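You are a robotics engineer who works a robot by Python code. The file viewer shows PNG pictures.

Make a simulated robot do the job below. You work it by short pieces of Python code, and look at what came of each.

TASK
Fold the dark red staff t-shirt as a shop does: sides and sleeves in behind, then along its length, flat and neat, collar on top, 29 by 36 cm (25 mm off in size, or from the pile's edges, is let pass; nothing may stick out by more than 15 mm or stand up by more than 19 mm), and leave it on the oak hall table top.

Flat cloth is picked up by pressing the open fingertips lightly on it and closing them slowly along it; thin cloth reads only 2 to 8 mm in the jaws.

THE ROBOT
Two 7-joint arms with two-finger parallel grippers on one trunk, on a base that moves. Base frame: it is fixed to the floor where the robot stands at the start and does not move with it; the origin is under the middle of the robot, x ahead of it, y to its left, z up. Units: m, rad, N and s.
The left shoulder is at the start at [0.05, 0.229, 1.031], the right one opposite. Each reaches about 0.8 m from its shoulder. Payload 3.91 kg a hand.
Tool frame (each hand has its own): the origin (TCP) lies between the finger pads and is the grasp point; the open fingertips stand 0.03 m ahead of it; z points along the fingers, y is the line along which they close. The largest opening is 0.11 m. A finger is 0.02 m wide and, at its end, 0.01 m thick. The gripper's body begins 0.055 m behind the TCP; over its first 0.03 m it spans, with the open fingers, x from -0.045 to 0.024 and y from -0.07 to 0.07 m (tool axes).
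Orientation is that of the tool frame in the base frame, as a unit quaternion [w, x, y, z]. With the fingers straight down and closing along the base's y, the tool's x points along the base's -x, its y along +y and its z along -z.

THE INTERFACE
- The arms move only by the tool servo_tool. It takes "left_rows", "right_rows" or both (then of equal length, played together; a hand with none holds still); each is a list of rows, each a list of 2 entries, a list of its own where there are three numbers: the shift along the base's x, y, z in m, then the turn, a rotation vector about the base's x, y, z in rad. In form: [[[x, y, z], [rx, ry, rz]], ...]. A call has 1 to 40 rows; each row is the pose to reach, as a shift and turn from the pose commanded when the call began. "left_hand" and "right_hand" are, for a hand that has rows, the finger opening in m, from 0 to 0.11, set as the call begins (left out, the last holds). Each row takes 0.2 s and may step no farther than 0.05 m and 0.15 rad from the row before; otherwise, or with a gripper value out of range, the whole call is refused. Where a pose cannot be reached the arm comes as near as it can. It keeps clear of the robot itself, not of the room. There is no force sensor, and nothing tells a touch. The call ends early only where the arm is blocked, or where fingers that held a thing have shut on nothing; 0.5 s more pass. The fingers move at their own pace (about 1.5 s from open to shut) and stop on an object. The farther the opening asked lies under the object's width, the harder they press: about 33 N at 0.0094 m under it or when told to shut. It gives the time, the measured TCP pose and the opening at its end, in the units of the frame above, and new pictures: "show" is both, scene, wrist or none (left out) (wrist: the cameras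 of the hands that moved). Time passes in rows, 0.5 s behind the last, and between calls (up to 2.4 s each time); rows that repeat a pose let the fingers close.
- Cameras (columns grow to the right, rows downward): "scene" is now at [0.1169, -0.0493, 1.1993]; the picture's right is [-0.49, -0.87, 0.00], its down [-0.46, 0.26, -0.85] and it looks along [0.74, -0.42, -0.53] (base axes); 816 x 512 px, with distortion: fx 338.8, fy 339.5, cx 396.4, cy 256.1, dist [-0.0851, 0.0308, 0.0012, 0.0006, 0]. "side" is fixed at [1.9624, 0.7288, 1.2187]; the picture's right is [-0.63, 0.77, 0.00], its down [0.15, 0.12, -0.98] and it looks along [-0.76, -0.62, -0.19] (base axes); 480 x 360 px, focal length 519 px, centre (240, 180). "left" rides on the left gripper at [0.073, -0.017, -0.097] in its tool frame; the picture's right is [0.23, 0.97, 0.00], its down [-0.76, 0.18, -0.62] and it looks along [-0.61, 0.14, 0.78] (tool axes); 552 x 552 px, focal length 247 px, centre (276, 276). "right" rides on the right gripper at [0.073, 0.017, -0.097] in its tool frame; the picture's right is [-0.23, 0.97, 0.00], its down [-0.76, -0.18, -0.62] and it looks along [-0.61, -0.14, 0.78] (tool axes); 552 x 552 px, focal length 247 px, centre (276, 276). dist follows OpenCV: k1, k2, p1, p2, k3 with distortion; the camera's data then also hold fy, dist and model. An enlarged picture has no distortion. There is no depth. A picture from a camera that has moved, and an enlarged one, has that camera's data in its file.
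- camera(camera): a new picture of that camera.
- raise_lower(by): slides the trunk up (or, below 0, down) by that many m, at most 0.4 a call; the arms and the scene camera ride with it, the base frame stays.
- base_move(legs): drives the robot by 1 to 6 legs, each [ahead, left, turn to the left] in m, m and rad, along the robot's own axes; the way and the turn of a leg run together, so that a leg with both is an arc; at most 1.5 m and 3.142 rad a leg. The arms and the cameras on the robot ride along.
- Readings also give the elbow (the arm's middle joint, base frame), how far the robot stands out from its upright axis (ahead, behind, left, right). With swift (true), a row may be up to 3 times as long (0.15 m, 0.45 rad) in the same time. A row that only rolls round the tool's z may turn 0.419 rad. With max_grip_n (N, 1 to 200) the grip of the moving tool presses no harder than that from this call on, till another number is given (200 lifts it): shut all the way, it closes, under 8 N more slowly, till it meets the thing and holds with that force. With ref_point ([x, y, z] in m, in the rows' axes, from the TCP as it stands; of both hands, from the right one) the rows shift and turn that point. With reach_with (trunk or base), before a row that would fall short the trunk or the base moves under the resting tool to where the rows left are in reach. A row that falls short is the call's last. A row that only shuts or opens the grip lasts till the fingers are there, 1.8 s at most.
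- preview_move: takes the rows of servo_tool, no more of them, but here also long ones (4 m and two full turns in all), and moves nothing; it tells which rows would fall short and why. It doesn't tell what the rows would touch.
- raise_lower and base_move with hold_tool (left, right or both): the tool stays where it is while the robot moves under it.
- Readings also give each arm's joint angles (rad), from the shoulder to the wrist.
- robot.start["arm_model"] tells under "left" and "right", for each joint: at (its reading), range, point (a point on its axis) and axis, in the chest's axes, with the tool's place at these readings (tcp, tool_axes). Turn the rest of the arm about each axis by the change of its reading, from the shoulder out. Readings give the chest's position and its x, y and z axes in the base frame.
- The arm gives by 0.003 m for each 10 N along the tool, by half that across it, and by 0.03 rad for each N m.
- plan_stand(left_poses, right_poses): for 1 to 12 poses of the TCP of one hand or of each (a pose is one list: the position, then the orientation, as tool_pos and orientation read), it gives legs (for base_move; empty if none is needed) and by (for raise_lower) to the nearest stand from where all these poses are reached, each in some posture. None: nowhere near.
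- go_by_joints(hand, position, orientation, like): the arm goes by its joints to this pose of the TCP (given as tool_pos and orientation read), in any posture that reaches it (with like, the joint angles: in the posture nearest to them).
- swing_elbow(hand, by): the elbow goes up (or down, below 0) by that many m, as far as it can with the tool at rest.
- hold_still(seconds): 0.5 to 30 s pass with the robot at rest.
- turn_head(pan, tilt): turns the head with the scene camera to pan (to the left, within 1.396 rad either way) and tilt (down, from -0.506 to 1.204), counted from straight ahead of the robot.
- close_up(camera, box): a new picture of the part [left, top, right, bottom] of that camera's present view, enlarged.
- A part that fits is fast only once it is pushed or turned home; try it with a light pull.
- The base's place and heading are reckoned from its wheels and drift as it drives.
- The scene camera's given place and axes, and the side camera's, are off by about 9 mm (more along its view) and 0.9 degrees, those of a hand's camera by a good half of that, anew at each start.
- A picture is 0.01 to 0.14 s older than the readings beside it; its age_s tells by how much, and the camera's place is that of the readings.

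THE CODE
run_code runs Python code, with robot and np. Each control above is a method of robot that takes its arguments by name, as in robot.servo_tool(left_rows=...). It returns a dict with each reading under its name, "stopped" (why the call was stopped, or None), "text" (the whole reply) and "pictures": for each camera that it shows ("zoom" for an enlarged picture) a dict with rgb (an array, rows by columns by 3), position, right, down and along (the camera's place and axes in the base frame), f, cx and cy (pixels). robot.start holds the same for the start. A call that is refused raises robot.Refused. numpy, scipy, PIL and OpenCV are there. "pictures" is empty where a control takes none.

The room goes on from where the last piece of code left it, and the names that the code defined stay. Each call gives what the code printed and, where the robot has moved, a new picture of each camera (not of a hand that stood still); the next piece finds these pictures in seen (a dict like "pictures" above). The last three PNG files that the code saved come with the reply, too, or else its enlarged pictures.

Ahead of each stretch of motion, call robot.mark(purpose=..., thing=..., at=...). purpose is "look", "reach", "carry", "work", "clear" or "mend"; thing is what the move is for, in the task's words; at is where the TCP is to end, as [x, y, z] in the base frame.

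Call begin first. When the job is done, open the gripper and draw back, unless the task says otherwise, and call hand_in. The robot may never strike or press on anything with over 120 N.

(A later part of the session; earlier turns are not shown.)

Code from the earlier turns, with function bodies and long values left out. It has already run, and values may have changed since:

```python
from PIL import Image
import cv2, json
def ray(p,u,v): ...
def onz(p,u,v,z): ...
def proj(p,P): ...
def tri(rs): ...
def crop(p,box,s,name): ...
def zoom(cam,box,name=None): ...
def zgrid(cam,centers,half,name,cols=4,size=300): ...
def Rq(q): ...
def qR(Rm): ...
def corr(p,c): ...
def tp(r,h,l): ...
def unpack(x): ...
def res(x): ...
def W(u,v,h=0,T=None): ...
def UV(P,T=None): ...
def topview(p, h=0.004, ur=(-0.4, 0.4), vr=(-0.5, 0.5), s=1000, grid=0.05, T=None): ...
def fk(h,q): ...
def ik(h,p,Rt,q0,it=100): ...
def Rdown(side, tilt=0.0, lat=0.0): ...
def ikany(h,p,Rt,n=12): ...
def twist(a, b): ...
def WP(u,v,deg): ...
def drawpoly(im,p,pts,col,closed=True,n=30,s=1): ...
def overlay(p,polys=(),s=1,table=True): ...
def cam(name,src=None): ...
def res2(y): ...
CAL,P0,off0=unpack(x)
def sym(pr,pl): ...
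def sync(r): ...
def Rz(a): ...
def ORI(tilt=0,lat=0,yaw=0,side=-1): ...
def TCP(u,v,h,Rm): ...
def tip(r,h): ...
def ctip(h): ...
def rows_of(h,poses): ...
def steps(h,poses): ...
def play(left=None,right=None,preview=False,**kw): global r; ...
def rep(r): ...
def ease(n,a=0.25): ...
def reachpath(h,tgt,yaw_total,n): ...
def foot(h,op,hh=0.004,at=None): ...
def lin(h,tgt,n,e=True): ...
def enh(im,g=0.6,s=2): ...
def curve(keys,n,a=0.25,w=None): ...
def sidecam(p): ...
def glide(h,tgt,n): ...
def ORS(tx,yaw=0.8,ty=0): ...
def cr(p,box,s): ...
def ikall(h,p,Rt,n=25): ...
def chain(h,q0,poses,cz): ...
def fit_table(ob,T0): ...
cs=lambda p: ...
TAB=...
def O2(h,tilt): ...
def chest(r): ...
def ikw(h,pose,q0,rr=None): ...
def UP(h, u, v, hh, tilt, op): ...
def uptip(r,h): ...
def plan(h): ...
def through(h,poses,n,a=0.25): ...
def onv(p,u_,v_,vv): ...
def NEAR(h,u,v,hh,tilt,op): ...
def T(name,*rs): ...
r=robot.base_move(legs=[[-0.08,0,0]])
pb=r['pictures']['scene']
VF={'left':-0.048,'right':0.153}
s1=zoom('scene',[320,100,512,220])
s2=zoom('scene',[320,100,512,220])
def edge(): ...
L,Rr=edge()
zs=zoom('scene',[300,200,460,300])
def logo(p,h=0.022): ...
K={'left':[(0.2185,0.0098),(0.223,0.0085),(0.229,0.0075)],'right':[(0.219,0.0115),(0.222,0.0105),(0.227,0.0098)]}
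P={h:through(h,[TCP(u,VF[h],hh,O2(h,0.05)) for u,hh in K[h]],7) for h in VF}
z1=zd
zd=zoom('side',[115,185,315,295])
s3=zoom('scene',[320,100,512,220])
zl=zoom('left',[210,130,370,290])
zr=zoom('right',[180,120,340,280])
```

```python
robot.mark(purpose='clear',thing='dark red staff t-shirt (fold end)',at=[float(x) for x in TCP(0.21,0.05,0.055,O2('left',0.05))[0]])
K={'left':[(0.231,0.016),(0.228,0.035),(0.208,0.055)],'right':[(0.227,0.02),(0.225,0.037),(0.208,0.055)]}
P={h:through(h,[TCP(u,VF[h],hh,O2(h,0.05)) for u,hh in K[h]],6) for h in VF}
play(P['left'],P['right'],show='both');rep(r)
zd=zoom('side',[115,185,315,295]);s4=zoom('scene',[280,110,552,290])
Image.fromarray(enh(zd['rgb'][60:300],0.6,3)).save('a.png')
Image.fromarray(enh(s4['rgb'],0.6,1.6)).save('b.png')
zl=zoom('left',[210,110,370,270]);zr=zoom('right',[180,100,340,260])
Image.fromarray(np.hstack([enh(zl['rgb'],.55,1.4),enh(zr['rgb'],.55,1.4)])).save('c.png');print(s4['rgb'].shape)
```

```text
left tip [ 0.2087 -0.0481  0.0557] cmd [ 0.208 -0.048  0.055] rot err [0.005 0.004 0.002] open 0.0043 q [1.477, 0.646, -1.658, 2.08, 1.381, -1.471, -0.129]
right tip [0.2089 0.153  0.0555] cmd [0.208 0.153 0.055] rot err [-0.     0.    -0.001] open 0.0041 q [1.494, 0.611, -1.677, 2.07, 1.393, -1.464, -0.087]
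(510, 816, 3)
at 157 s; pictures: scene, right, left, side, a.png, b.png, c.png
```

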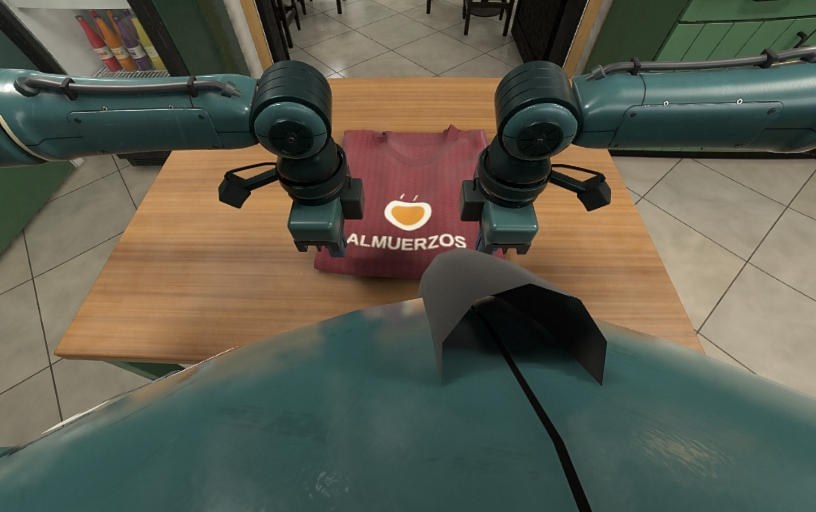

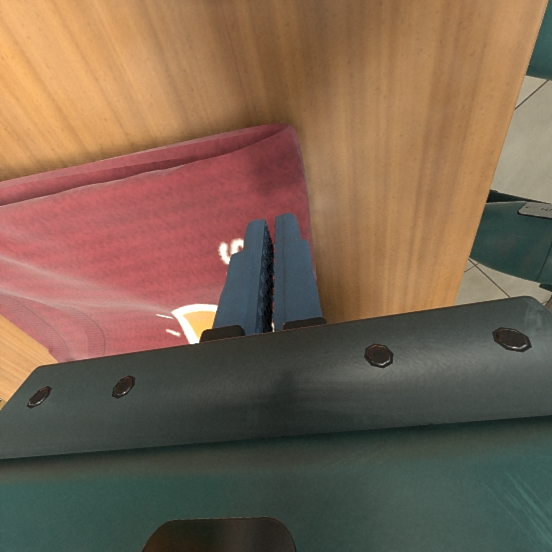

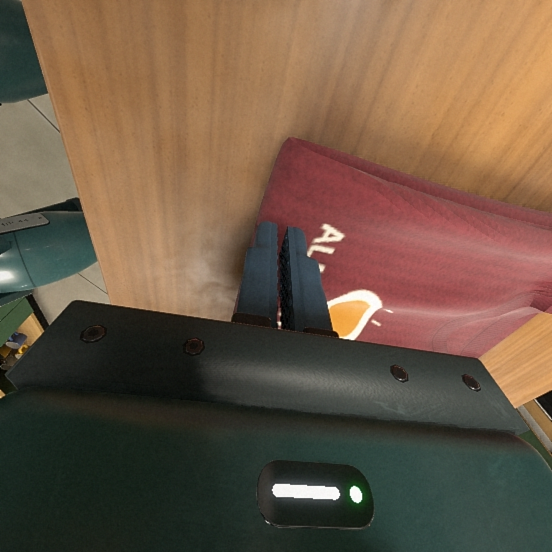

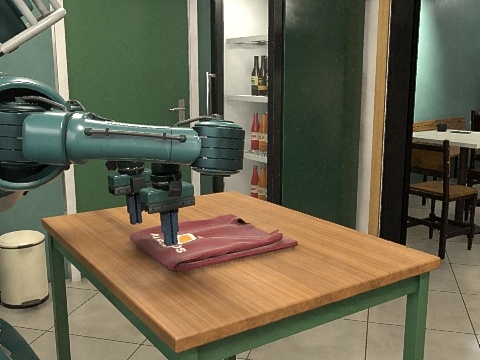

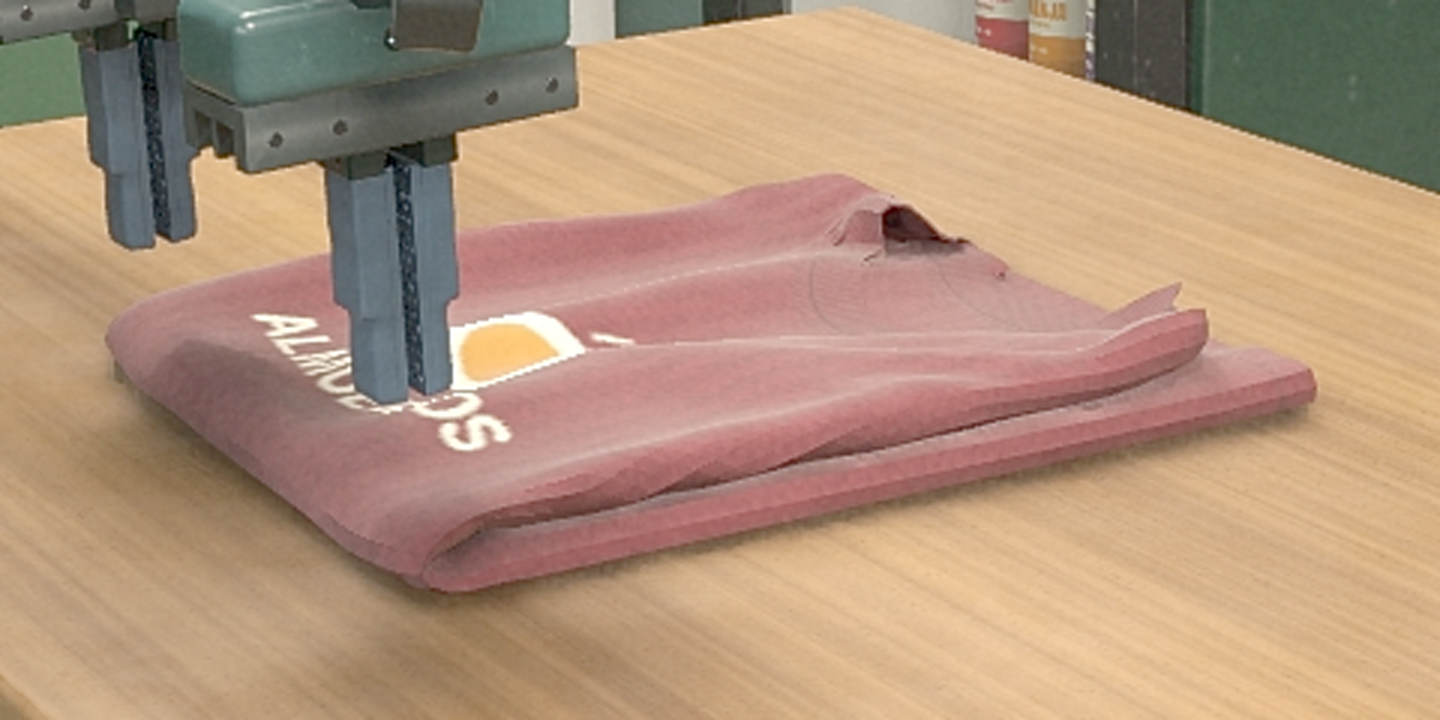

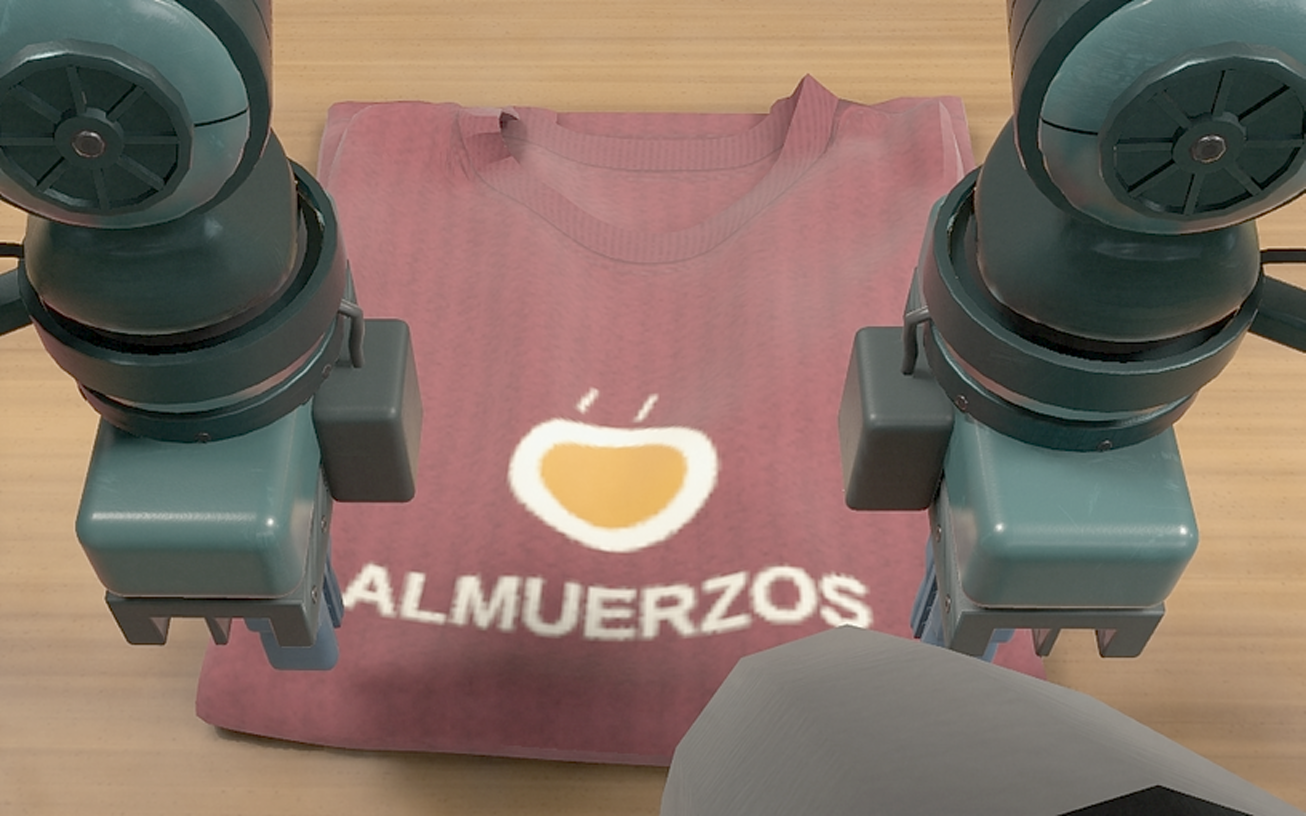

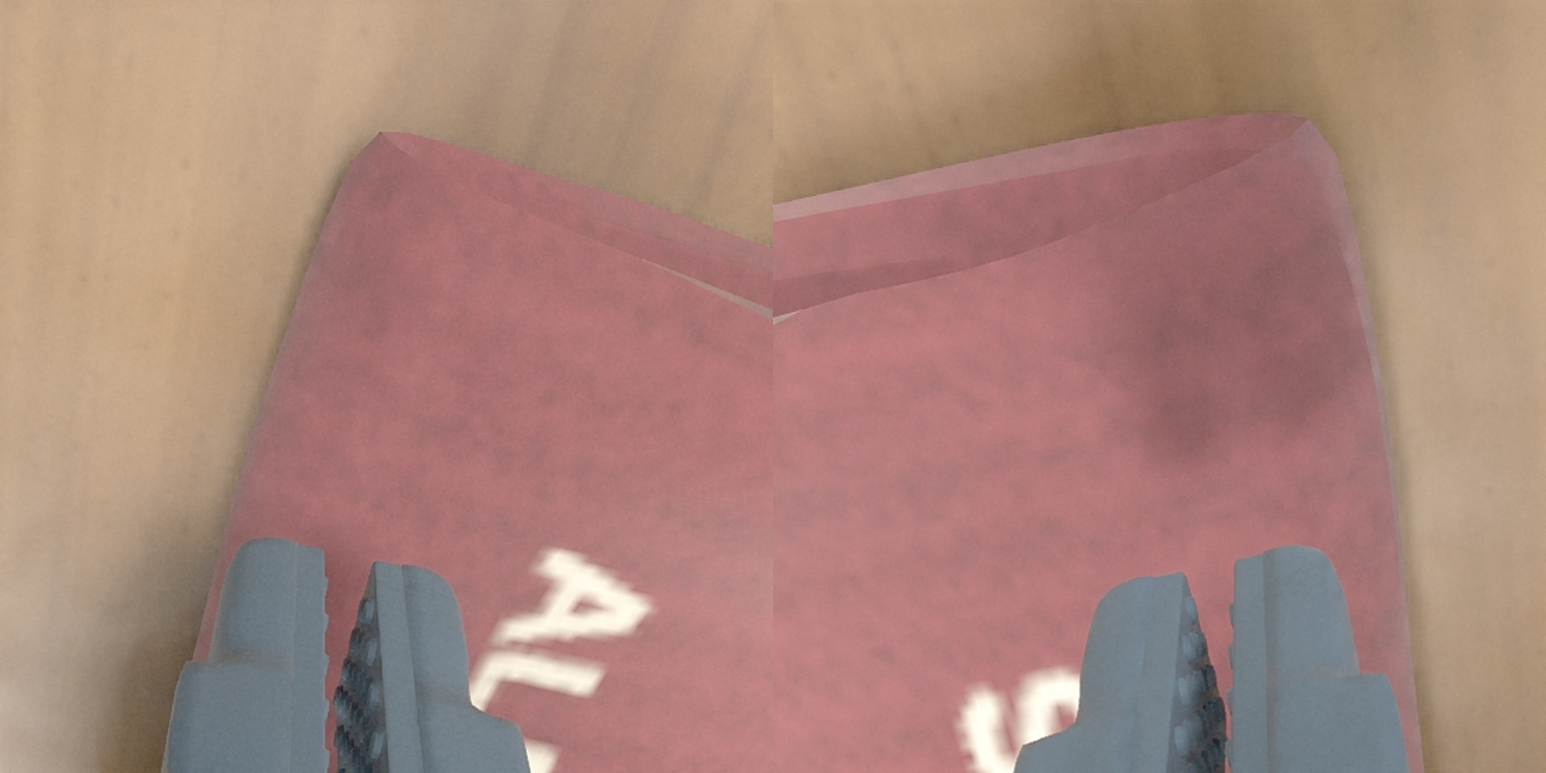

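```python
L,Rr=edge();S=sidecam(zd);A=cs(s4)
for px in[(381,132),(345,175),(290,300),(230,520),(195,660)]: print('L',UV(onz(L,px[0]/1.4,px[1]/1.4,TAB['z']+0.010)).round(4))
for px in[(1308,119),(1337,160),(1372,320),(1400,520),(1424,760)]: print('R',UV(onz(Rr,(px[0]-773)/1.4,px[1]/1.4,TAB['z']+0.008)).round(4))
for px in[(197,716),(230,730),(340,748),(500,758),(665,766)]: print('sc fold',UV(onz(A,px[0]/1.6,px[1]/1.6,TAB['z']+0.008)).round(4))
for px,hh in[((331,103),.013),((540,111),.012),((650,113),.008),((760,113),.008),((900,97),.013),((962,97),.014)]: print('sc hem',UV(onz(A,px[0]/1.6,px[1]/1.6,TAB['z']+hh)).round(4))
sp=lambda x,y:ray(S,x/3,y/3+60)
T('R hem corner',sp(1310,367),ray(A,962/1.6,97/1.6))
T('R collar tip',sp(1181,282),ray(A,808/1.6,74/1.6))
T('R shoulder',sp(1204,309),ray(A,940/1.6,99/1.6))
T('R fold',sp(424,580),ray(Rr,535/1.4,121/1.4))
T('L fold',sp(106,335),ray(L,381/1.4,133/1.4),ray(A,197/1.6,714/1.6))
T('L collar',sp(897,205),ray(A,505/1.6,113/1.6))
```

```text
L [ 0.2089 -0.0921  0.01  ]
L [ 0.2122 -0.0864  0.01  ]
L [ 0.216  -0.0697  0.01  ]
L [ 0.2185 -0.0357  0.01  ]
L [ 0.2198 -0.0094  0.01  ]
R [0.2245 0.1943 0.008 ]
R [0.2271 0.1894 0.008 ]
R [0.2283 0.1703 0.008 ]
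R [0.2279 0.1423 0.008 ]
R [0.2258 0.0996 0.008 ]
sc fold [ 0.208  -0.0926  0.008 ]
sc fold [ 0.2134 -0.0805  0.008 ]
sc fold [ 0.2199 -0.0425  0.008 ]
sc fold [0.223  0.0113 0.008 ]
sc fold [0.2253 0.066  0.008 ]
sc hem [-0.1168 -0.0823  0.013 ]
sc hem [-0.112   0.0133  0.012 ]
sc hem [-0.1158  0.0632  0.008 ]
sc hem [-0.1156  0.1131  0.008 ]
sc hem [-0.12    0.1759  0.013 ]
sc hem [-0.1185  0.2033  0.014 ]
R hem corner [-0.1141  0.2022  0.0174] [0.0002 0.0002]
R collar tip [-0.1118  0.132   0.0312] [0.0004 0.0004]
R shoulder [-0.0811  0.1844  0.0399] [0.0001 0.0001]
R fold [0.2246 0.1943 0.0097] [0.0002 0.0002]
L fold [ 0.209  -0.0921  0.0101] [0.0006 0.0001 0.0005]
L collar [-0.0767  0.0003  0.0363] [0.0005 0.0005]
at 157 s; pictures: none, as the robot has not moved
```

```python
VF={'left':-0.056,'right':0.14}
robot.mark(purpose='work',thing='dark red staff t-shirt (press the fold end flat)',at=[float(x) for x in TCP(0.217,0.042,0.013,O2('left',0.05))[0]])
K={'left':[(0.196,0.036),(0.196,0.020),(0.198,0.0148),(0.204,0.0135),(0.212,0.0127)],'right':[(0.206,0.036),(0.207,0.020),(0.209,0.0152),(0.214,0.014),(0.221,0.0134)]}
P={h:through(h,[TCP(u,VF[h],hh,O2(h,0.05)) for u,hh in K[h]],13) for h in VF}
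s3=zoom('scene',[320,100,512,220])
play(P['left'],P['right'],show='both');rep(r)
z1=zd;zd=zoom('side',[115,185,315,295]);s2=zoom('scene',[320,100,512,220])
Image.fromarray(np.vstack([enh(z1['rgb'][80:280],0.6,2.5),enh(zd['rgb'][80:280],0.6,2.5)])).save('a.png')
Image.fromarray(np.vstack([enh(s3['rgb'],0.6,1),enh(s2['rgb'],0.6,1)])).save('b.png')
zl=zoom('left',[210,130,370,290]);zr=zoom('right',[180,120,340,280])
Image.fromarray(np.hstack([enh(zl['rgb'],.55,1.4),enh(zr['rgb'],.55,1.4)])).save('c.png')
```

```text
left tip [ 0.2123 -0.0562  0.0132] cmd [ 0.212  -0.056   0.0127] rot err [0.005 0.004 0.001] open 0.0043 q [1.41, 0.663, -1.73, 2.068, 1.279, -1.396, -0.134]
right tip [0.222  0.1401 0.014 ] cmd [0.221  0.14   0.0134] rot err [ 0.     0.003 -0.001] open 0.0041 q [1.429, 0.559, -1.752, 2.059, 1.29, -1.401, -0.023]
at 162 s; pictures: scene, right, left, side, a.png, b.png, c.png
```

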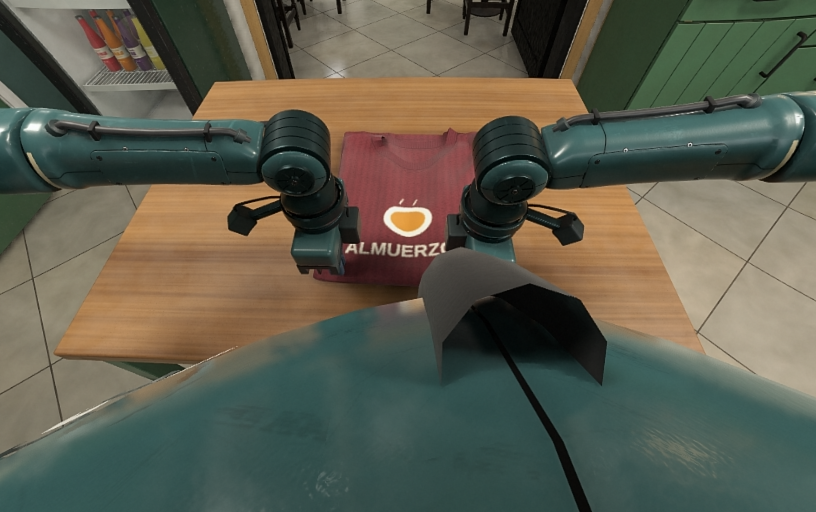

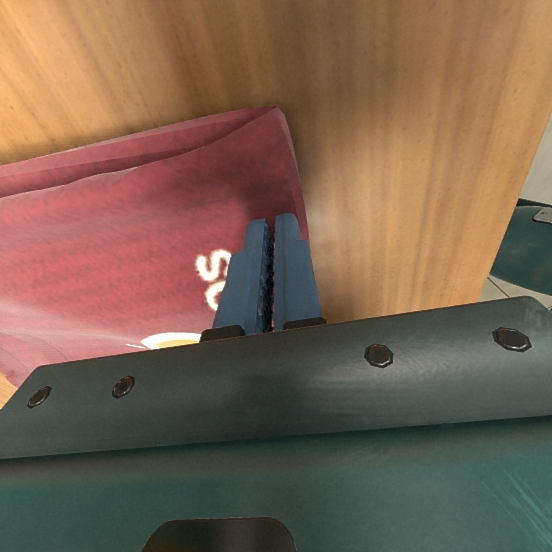

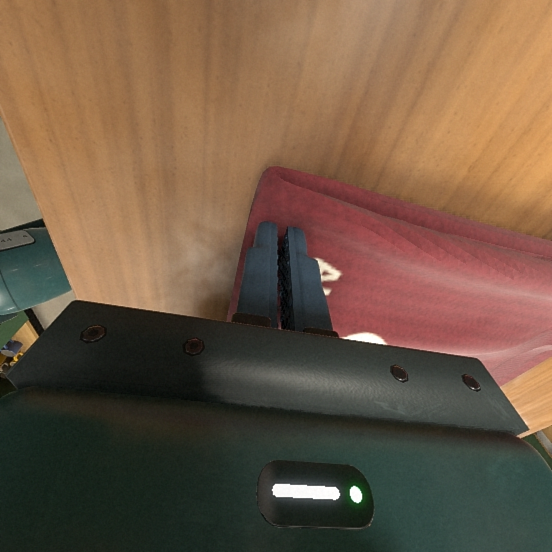

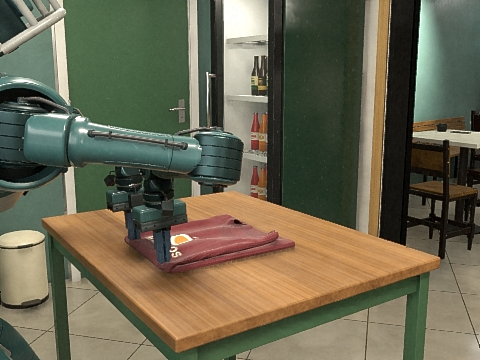

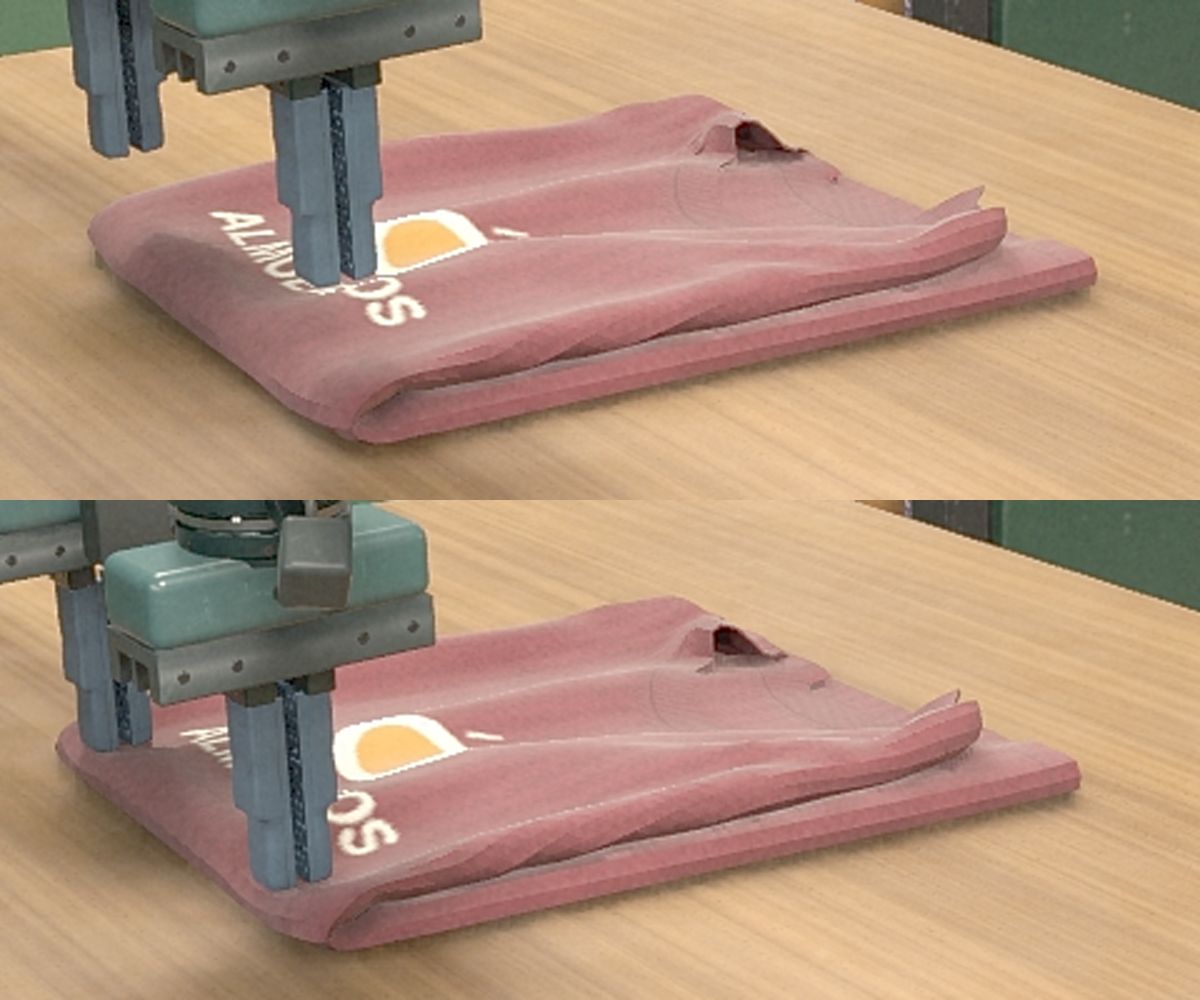

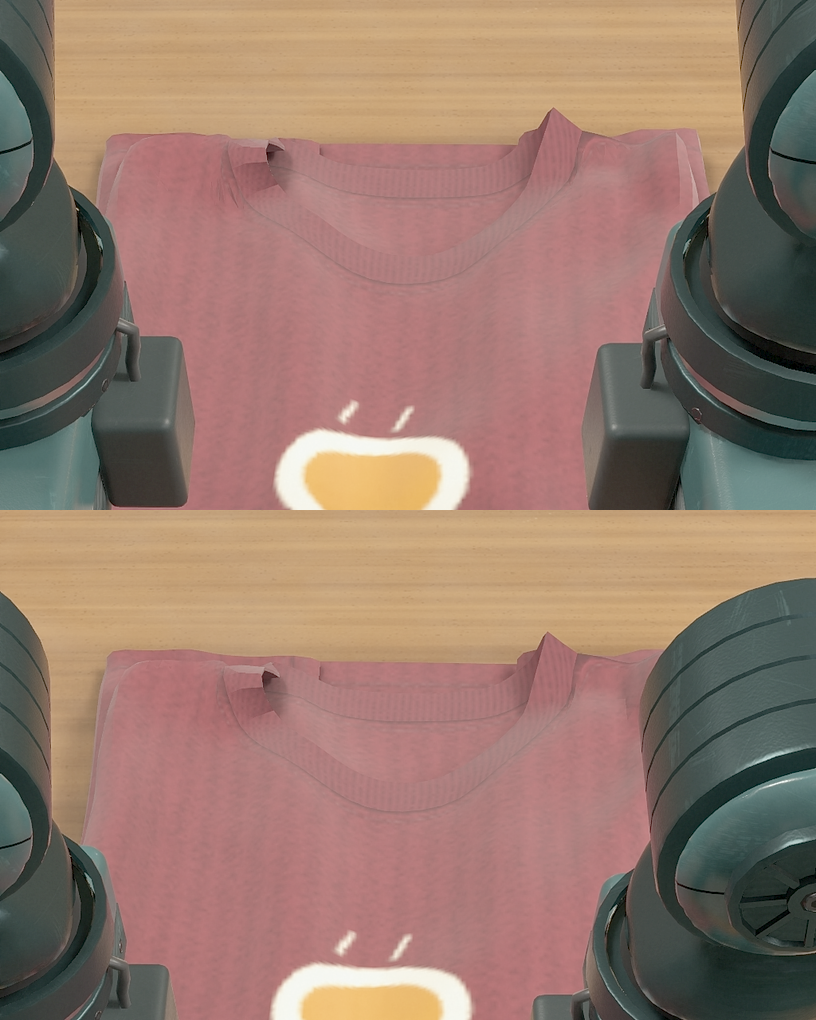

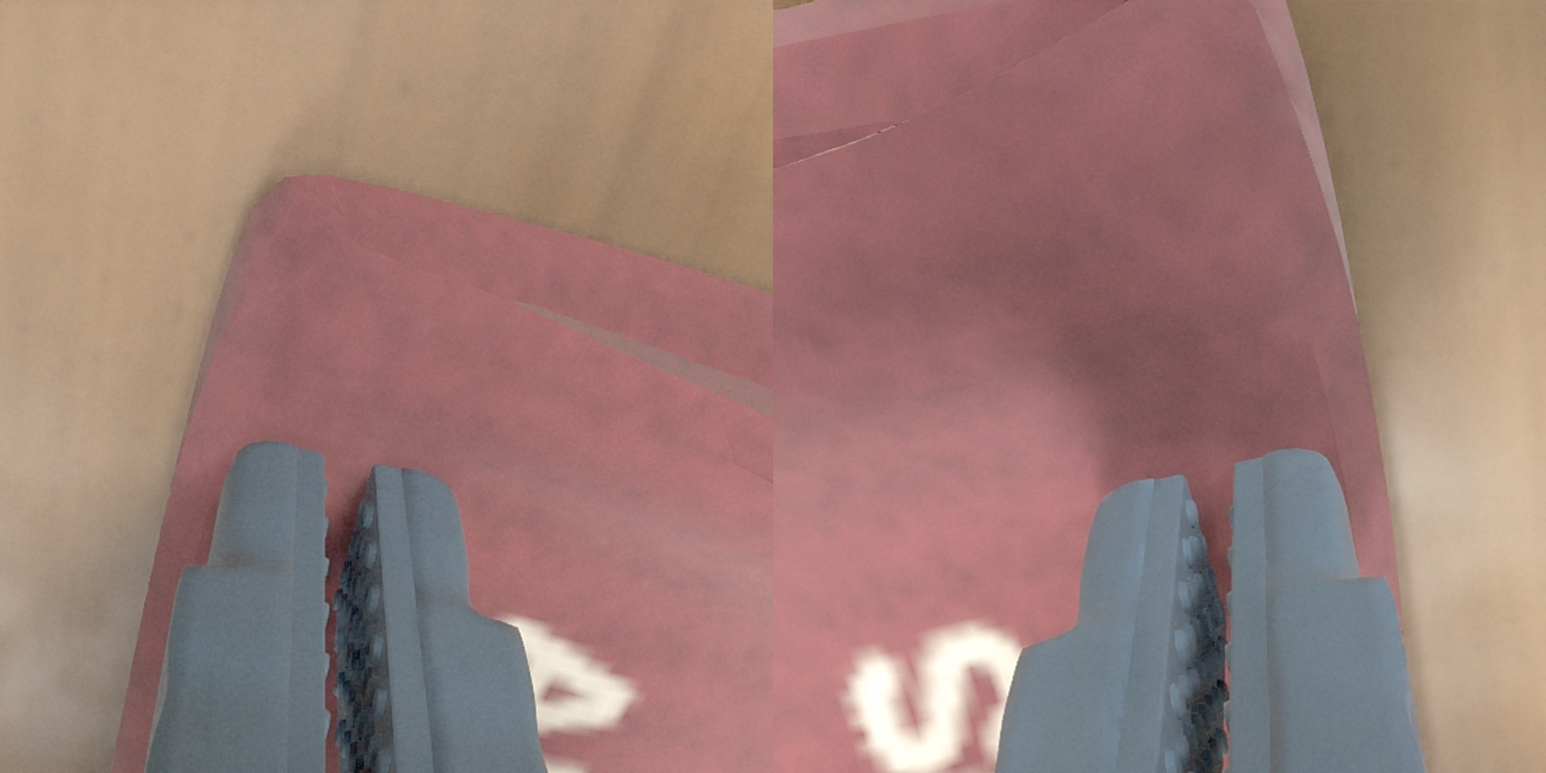

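```python
L,Rr=edge();A=cs(s2)
for px in[(287,178),(255,208),(200,380),(160,550),(115,760)]: print('L',UV(onz(L,px[0]/1.4,px[1]/1.4,TAB['z']+0.009)).round(4))
for px in[(1287,2),(1330,180),(1372,400),(1402,620)]: print('R',UV(onz(Rr,(px[0]-773)/1.4,px[1]/1.4,TAB['z']+0.008)).round(4))
for px,hh in[((109,142),.015),((310,149),.012),((400,153),.008),((510,152),.008),((650,141),.015)]: print('sc hem',UV(onz(A,px[0],px[1],TAB['z']+hh)).round(4))
S=sidecam(zd);sp=lambda x,y:ray(S,x/2.5,(y-500)/2.5+80)
T('R collar tip',sp(959,689),ray(A,548,122))
o,d=sp(1076,762);print('R hem corner',UV(o+d*(TAB['z']+0.0174-o[2])/d[2]).round(4))
```

```text
L [ 0.2244 -0.0921  0.009 ]
L [ 0.227  -0.0885  0.009 ]
L [ 0.2297 -0.0686  0.009 ]
L [ 0.2311 -0.0452  0.009 ]
L [ 0.2326 -0.0087  0.009 ]
R [0.237  0.1888 0.008 ]
R [0.2381 0.1737 0.008 ]
R [0.2386 0.1512 0.008 ]
R [0.2378 0.1229 0.008 ]
sc hem [-0.1082 -0.0813  0.015 ]
sc hem [-0.1065  0.0163  0.012 ]
sc hem [-0.1087  0.0599  0.008 ]
sc hem [-0.1093  0.1133  0.008 ]
sc hem [-0.1079  0.1794  0.015 ]
R collar tip [-0.1009  0.1286  0.0307] [0. 0.]
R hem corner [-0.1039  0.2045  0.0174]
at 162 s; pictures: none, as the robot has not moved
```

```python
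print('back collar edge',UV(onz(A,400,177,TAB['z']+0.016)).round(4))
def mk(tl):
    PL=through('left',[TCP(0.212,-0.054,0.03,O2('left',0.05)),TCP(0.210,-0.02,0.052,O2('left',0.05)),TCP(0.207,0.042,0.045,O2('left',0.05))],15)
    PR=through('right',[TCP(0.220,0.14,0.032,O2('right',0.05)),TCP(0.17,0.135,0.065,O2('right',0.1)),TCP(-0.04,0.085,0.072,O2('right',tl-0.05)),NEAR('right',-0.098,0.066,0.04,tl,0.022)],15)
    return PL,PR
for tl in(0.25,0.35,0.45):
    PL,PR=mk(tl);print(tl,steps('left',PL),steps('right',PR))
    play(PL+[TCP(0.207,0.042,0.007,O2('left',0.05)),TCP(0.228,0.042,0.007,O2('left',0.05))],PR+[NEAR('right',-0.098,0.066,0.002,tl,0.022)]*2,preview=True)
```

```text
back collar edge [-0.0802  0.0596  0.016 ]
0.25 (np.float64(0.01), 0.0) (np.float64(0.0302), 0.027)
right hand would fall short: row 14, 15, 16, 17 (row 14: the arm is stretched; short by 0.018 m and 0.017 rad; no clear posture reaches the last pose from here; it does with the base 0.1 m ahead and 0.0 to the left; with reach_with the robot looks for a place from which the rows are in reach)
0.35 (np.float64(0.01), 0.0) (np.float64(0.0299), 0.03)
right hand would fall short: row 16, 17 (row 16: the arm is stretched; short by 0.033 m and 0.0 rad; the last pose is in reach with the trunk moved by -0.05 m; with reach_with the robot looks for a place from which the rows are in reach)
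0.45 (np.float64(0.01), 0.0) (np.float64(0.0296), 0.047)
every row is in reach
at 165 s; pictures: scene, side
```

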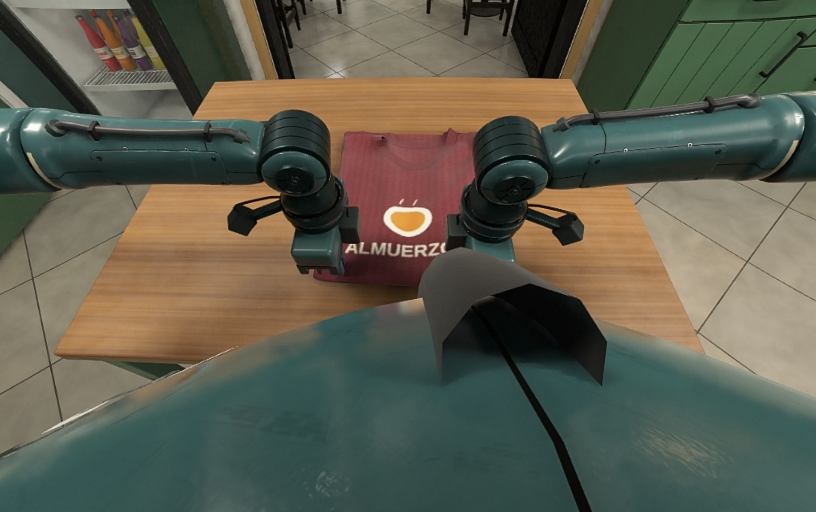

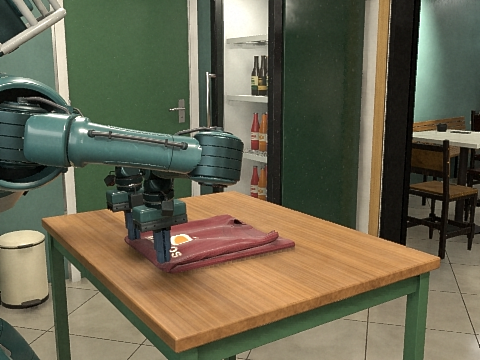

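```python
tl=0.48
PL,PR=mk(tl)
robot.mark(purpose='reach',thing='dark red staff t-shirt (hem and fold end)',at=[float(x) for x in PR[-1][0]])
play(PL,PR,show='both');rep(r)
zd=zoom('side',[115,185,315,295]);Image.fromarray(enh(zd['rgb'][60:300],0.6,3)).save('a.png')
zl=zoom('left',[170,60,390,280]);zr=zoom('right',[180,100,380,300])
Image.fromarray(np.hstack([enh(zl['rgb'],.55,1.4),enh(zr['rgb'],.55,1.4)])).save('c.png')
```

```text
left tip [0.2074 0.0424 0.0453] cmd [0.207 0.042 0.045] rot err [0.005 0.004 0.001] open 0.0043 q [1.456, 0.342, -1.667, 1.902, 1.368, -1.475, 0.0]
right tip [-0.1076  0.0658  0.0453] cmd [-0.1078  0.066   0.0451] rot err [-0.001 -0.002 -0.   ] open 0.0041 q [1.428, -0.063, -1.637, 0.642, 1.178, -1.079, -0.733]
at 169 s; pictures: scene, right, left, side, a.png, c.png
```

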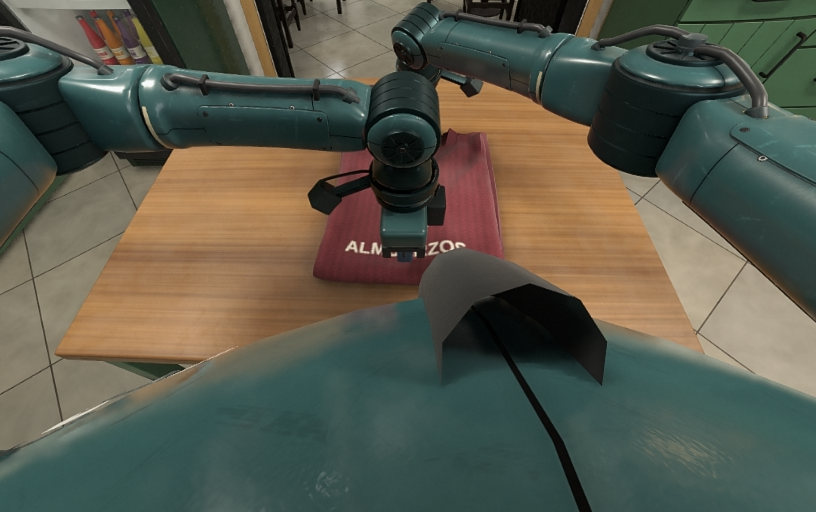

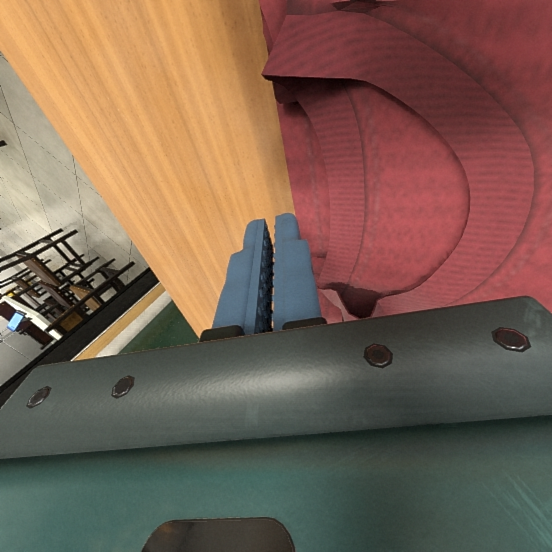

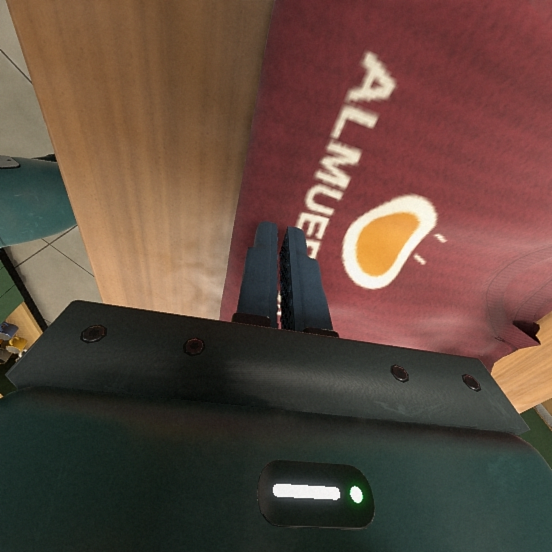

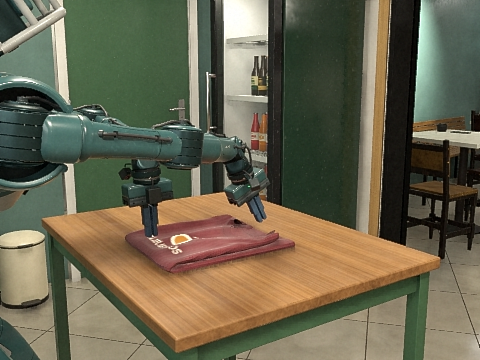

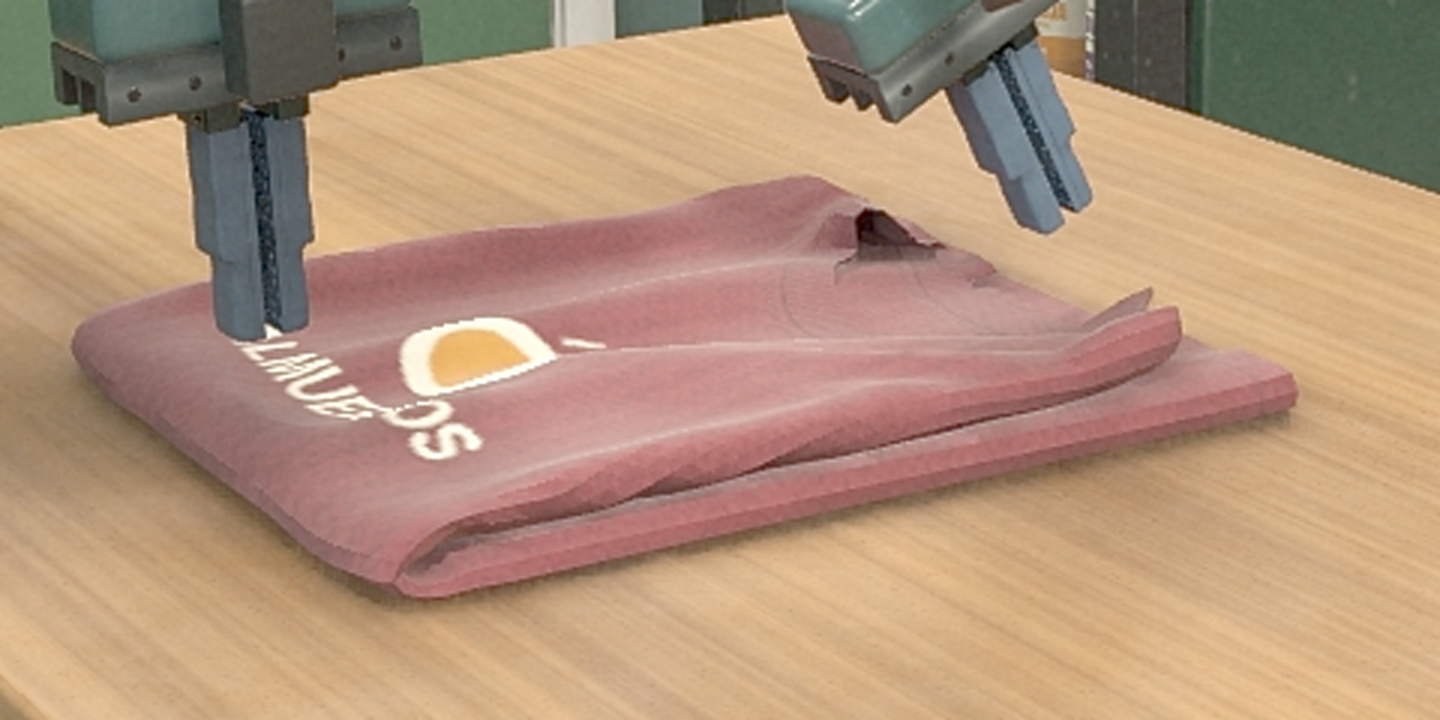

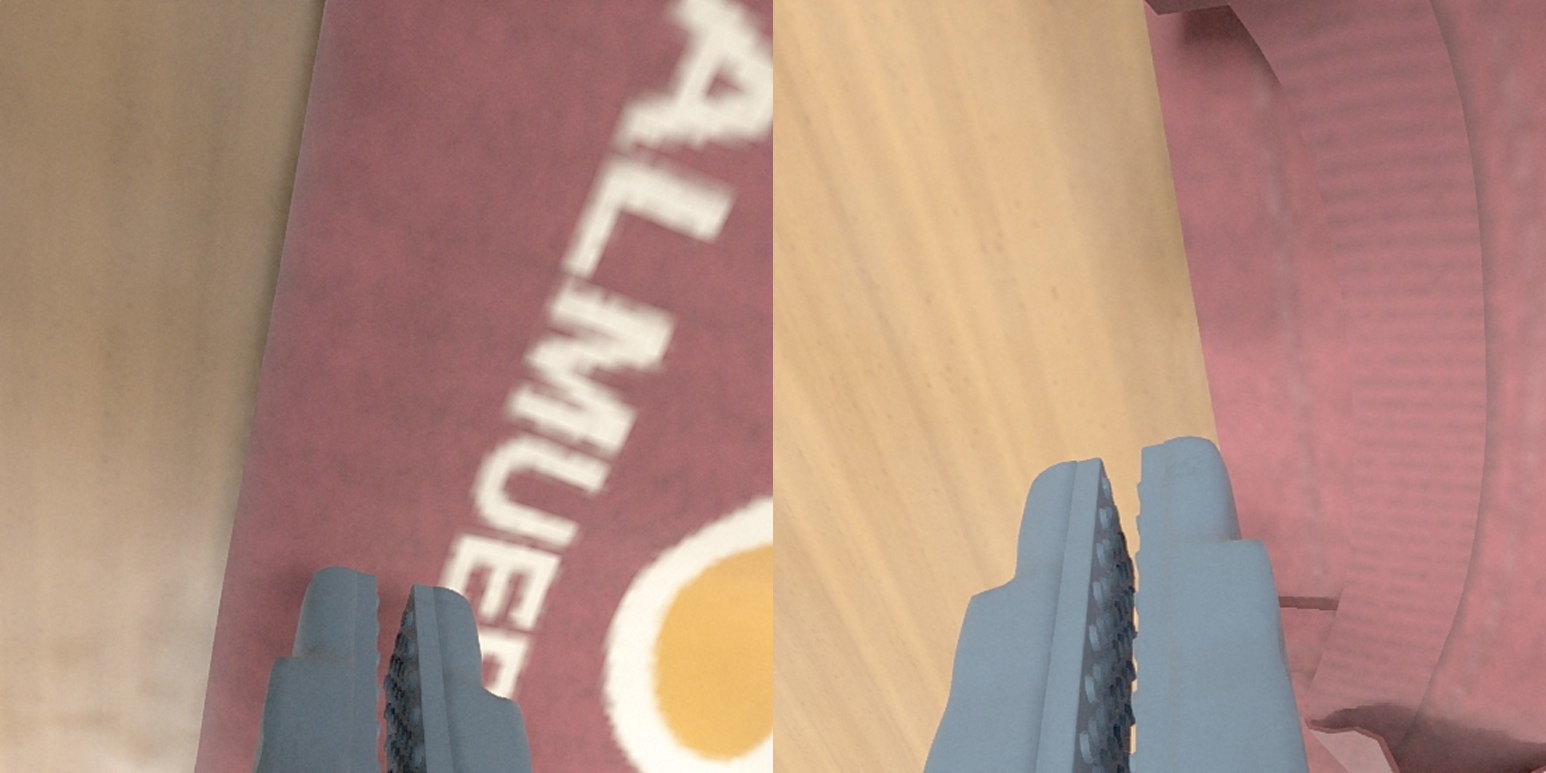

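```python
L,Rr=edge()
for px in[(325,5),(283,250),(240,490),(198,765)]: print('L',UV(onz(L,px[0]/1.4,px[1]/1.4,TAB['z']+0.009)).round(4))
for px in[(1147,30),(1185,250),(1216,430)]: print('hem',[UV(onz(Rr,(px[0]-773)/1.4,px[1]/1.4,TAB['z']+hh)).round(4) for hh in(0.004,0.008)])
for px in[(1325,200),(1350,400)]: print('collar back',UV(onz(Rr,(px[0]-773)/1.4,px[1]/1.4,TAB['z']+0.014)).round(4))
print('flap edge',UV(onz(Rr,(1300-773)/1.4,603/1.4,TAB['z']+0.01)).round(4))
S=sidecam(zd);sp=lambda x,y:ray(S,x/3,y/3+60);Rf=cam('right')
T('R collar tip',sp(1152,287),ray(Rf,262,75))
```

```text
L [ 0.23   -0.0326  0.009 ]
L [ 0.2311 -0.0016  0.009 ]
L [0.2329 0.0396 0.009 ]
L [0.2343 0.1094 0.009 ]
hem [array([-0.1156,  0.1172,  0.004 ]), array([-0.1134,  0.1176,  0.008 ])]
hem [array([-0.1163,  0.0881,  0.004 ]), array([-0.1141,  0.0892,  0.008 ])]
hem [array([-0.1171,  0.0575,  0.004 ]), array([-0.1149,  0.0595,  0.008 ])]
collar back [-0.0891  0.0955  0.014 ]
collar back [-0.0885  0.0676  0.014 ]
flap edge [-0.1035  0.0257  0.01  ]
R collar tip [-0.1022  0.1306  0.0319] [0.0021 0.0021]
at 169 s; pictures: none, as the robot has not moved
```

```python
robot.mark(purpose='work',thing='dark red staff t-shirt (hold the hem, smooth the fold end out)',at=[float(x) for x in TCP(0.224,0.042,0.0075,O2('left',0.05))[0]])
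pin=NEAR('right',-0.102,0.068,0.0022,tl,0.022)
PR=lin('right',pin,6)+[pin]*8
PL=through('left',[TCP(0.207,0.042,0.02,O2('left',0.05)),TCP(0.208,0.042,0.0105,O2('left',0.05)),TCP(0.212,0.042,0.0083,O2('left',0.05)),TCP(0.224,0.042,0.0075,O2('left',0.05))],14)
play(PL,PR,show='both');rep(r)
z1=zd;zd=zoom('side',[115,185,315,295])
Image.fromarray(np.vstack([enh(z1['rgb'][80:280],0.6,2.5),enh(zd['rgb'][80:280],0.6,2.5)])).save('a.png')
zl=zoom('left',[170,60,390,280]);zr=zoom('right',[180,100,380,300])
Image.fromarray(np.hstack([enh(zl['rgb'],.55,1.4),enh(zr['rgb'],.55,1.4)])).save('c.png')
```

```text
left tip [0.2243 0.0417 0.0081] cmd [0.224  0.042  0.0075] rot err [0.005 0.004 0.001] open 0.0043 q [1.384, 0.339, -1.723, 1.923, 1.274, -1.433, 0.044]
right tip [-0.1111  0.0674  0.0122] cmd [-0.1118  0.068   0.0073] rot err [ 0.001  0.002 -0.001] open 0.0036 q [1.361, -0.115, -1.634, 0.518, 1.159, -1.005, -0.785]
at 173 s; pictures: scene, right, left, side, a.png, c.png
```

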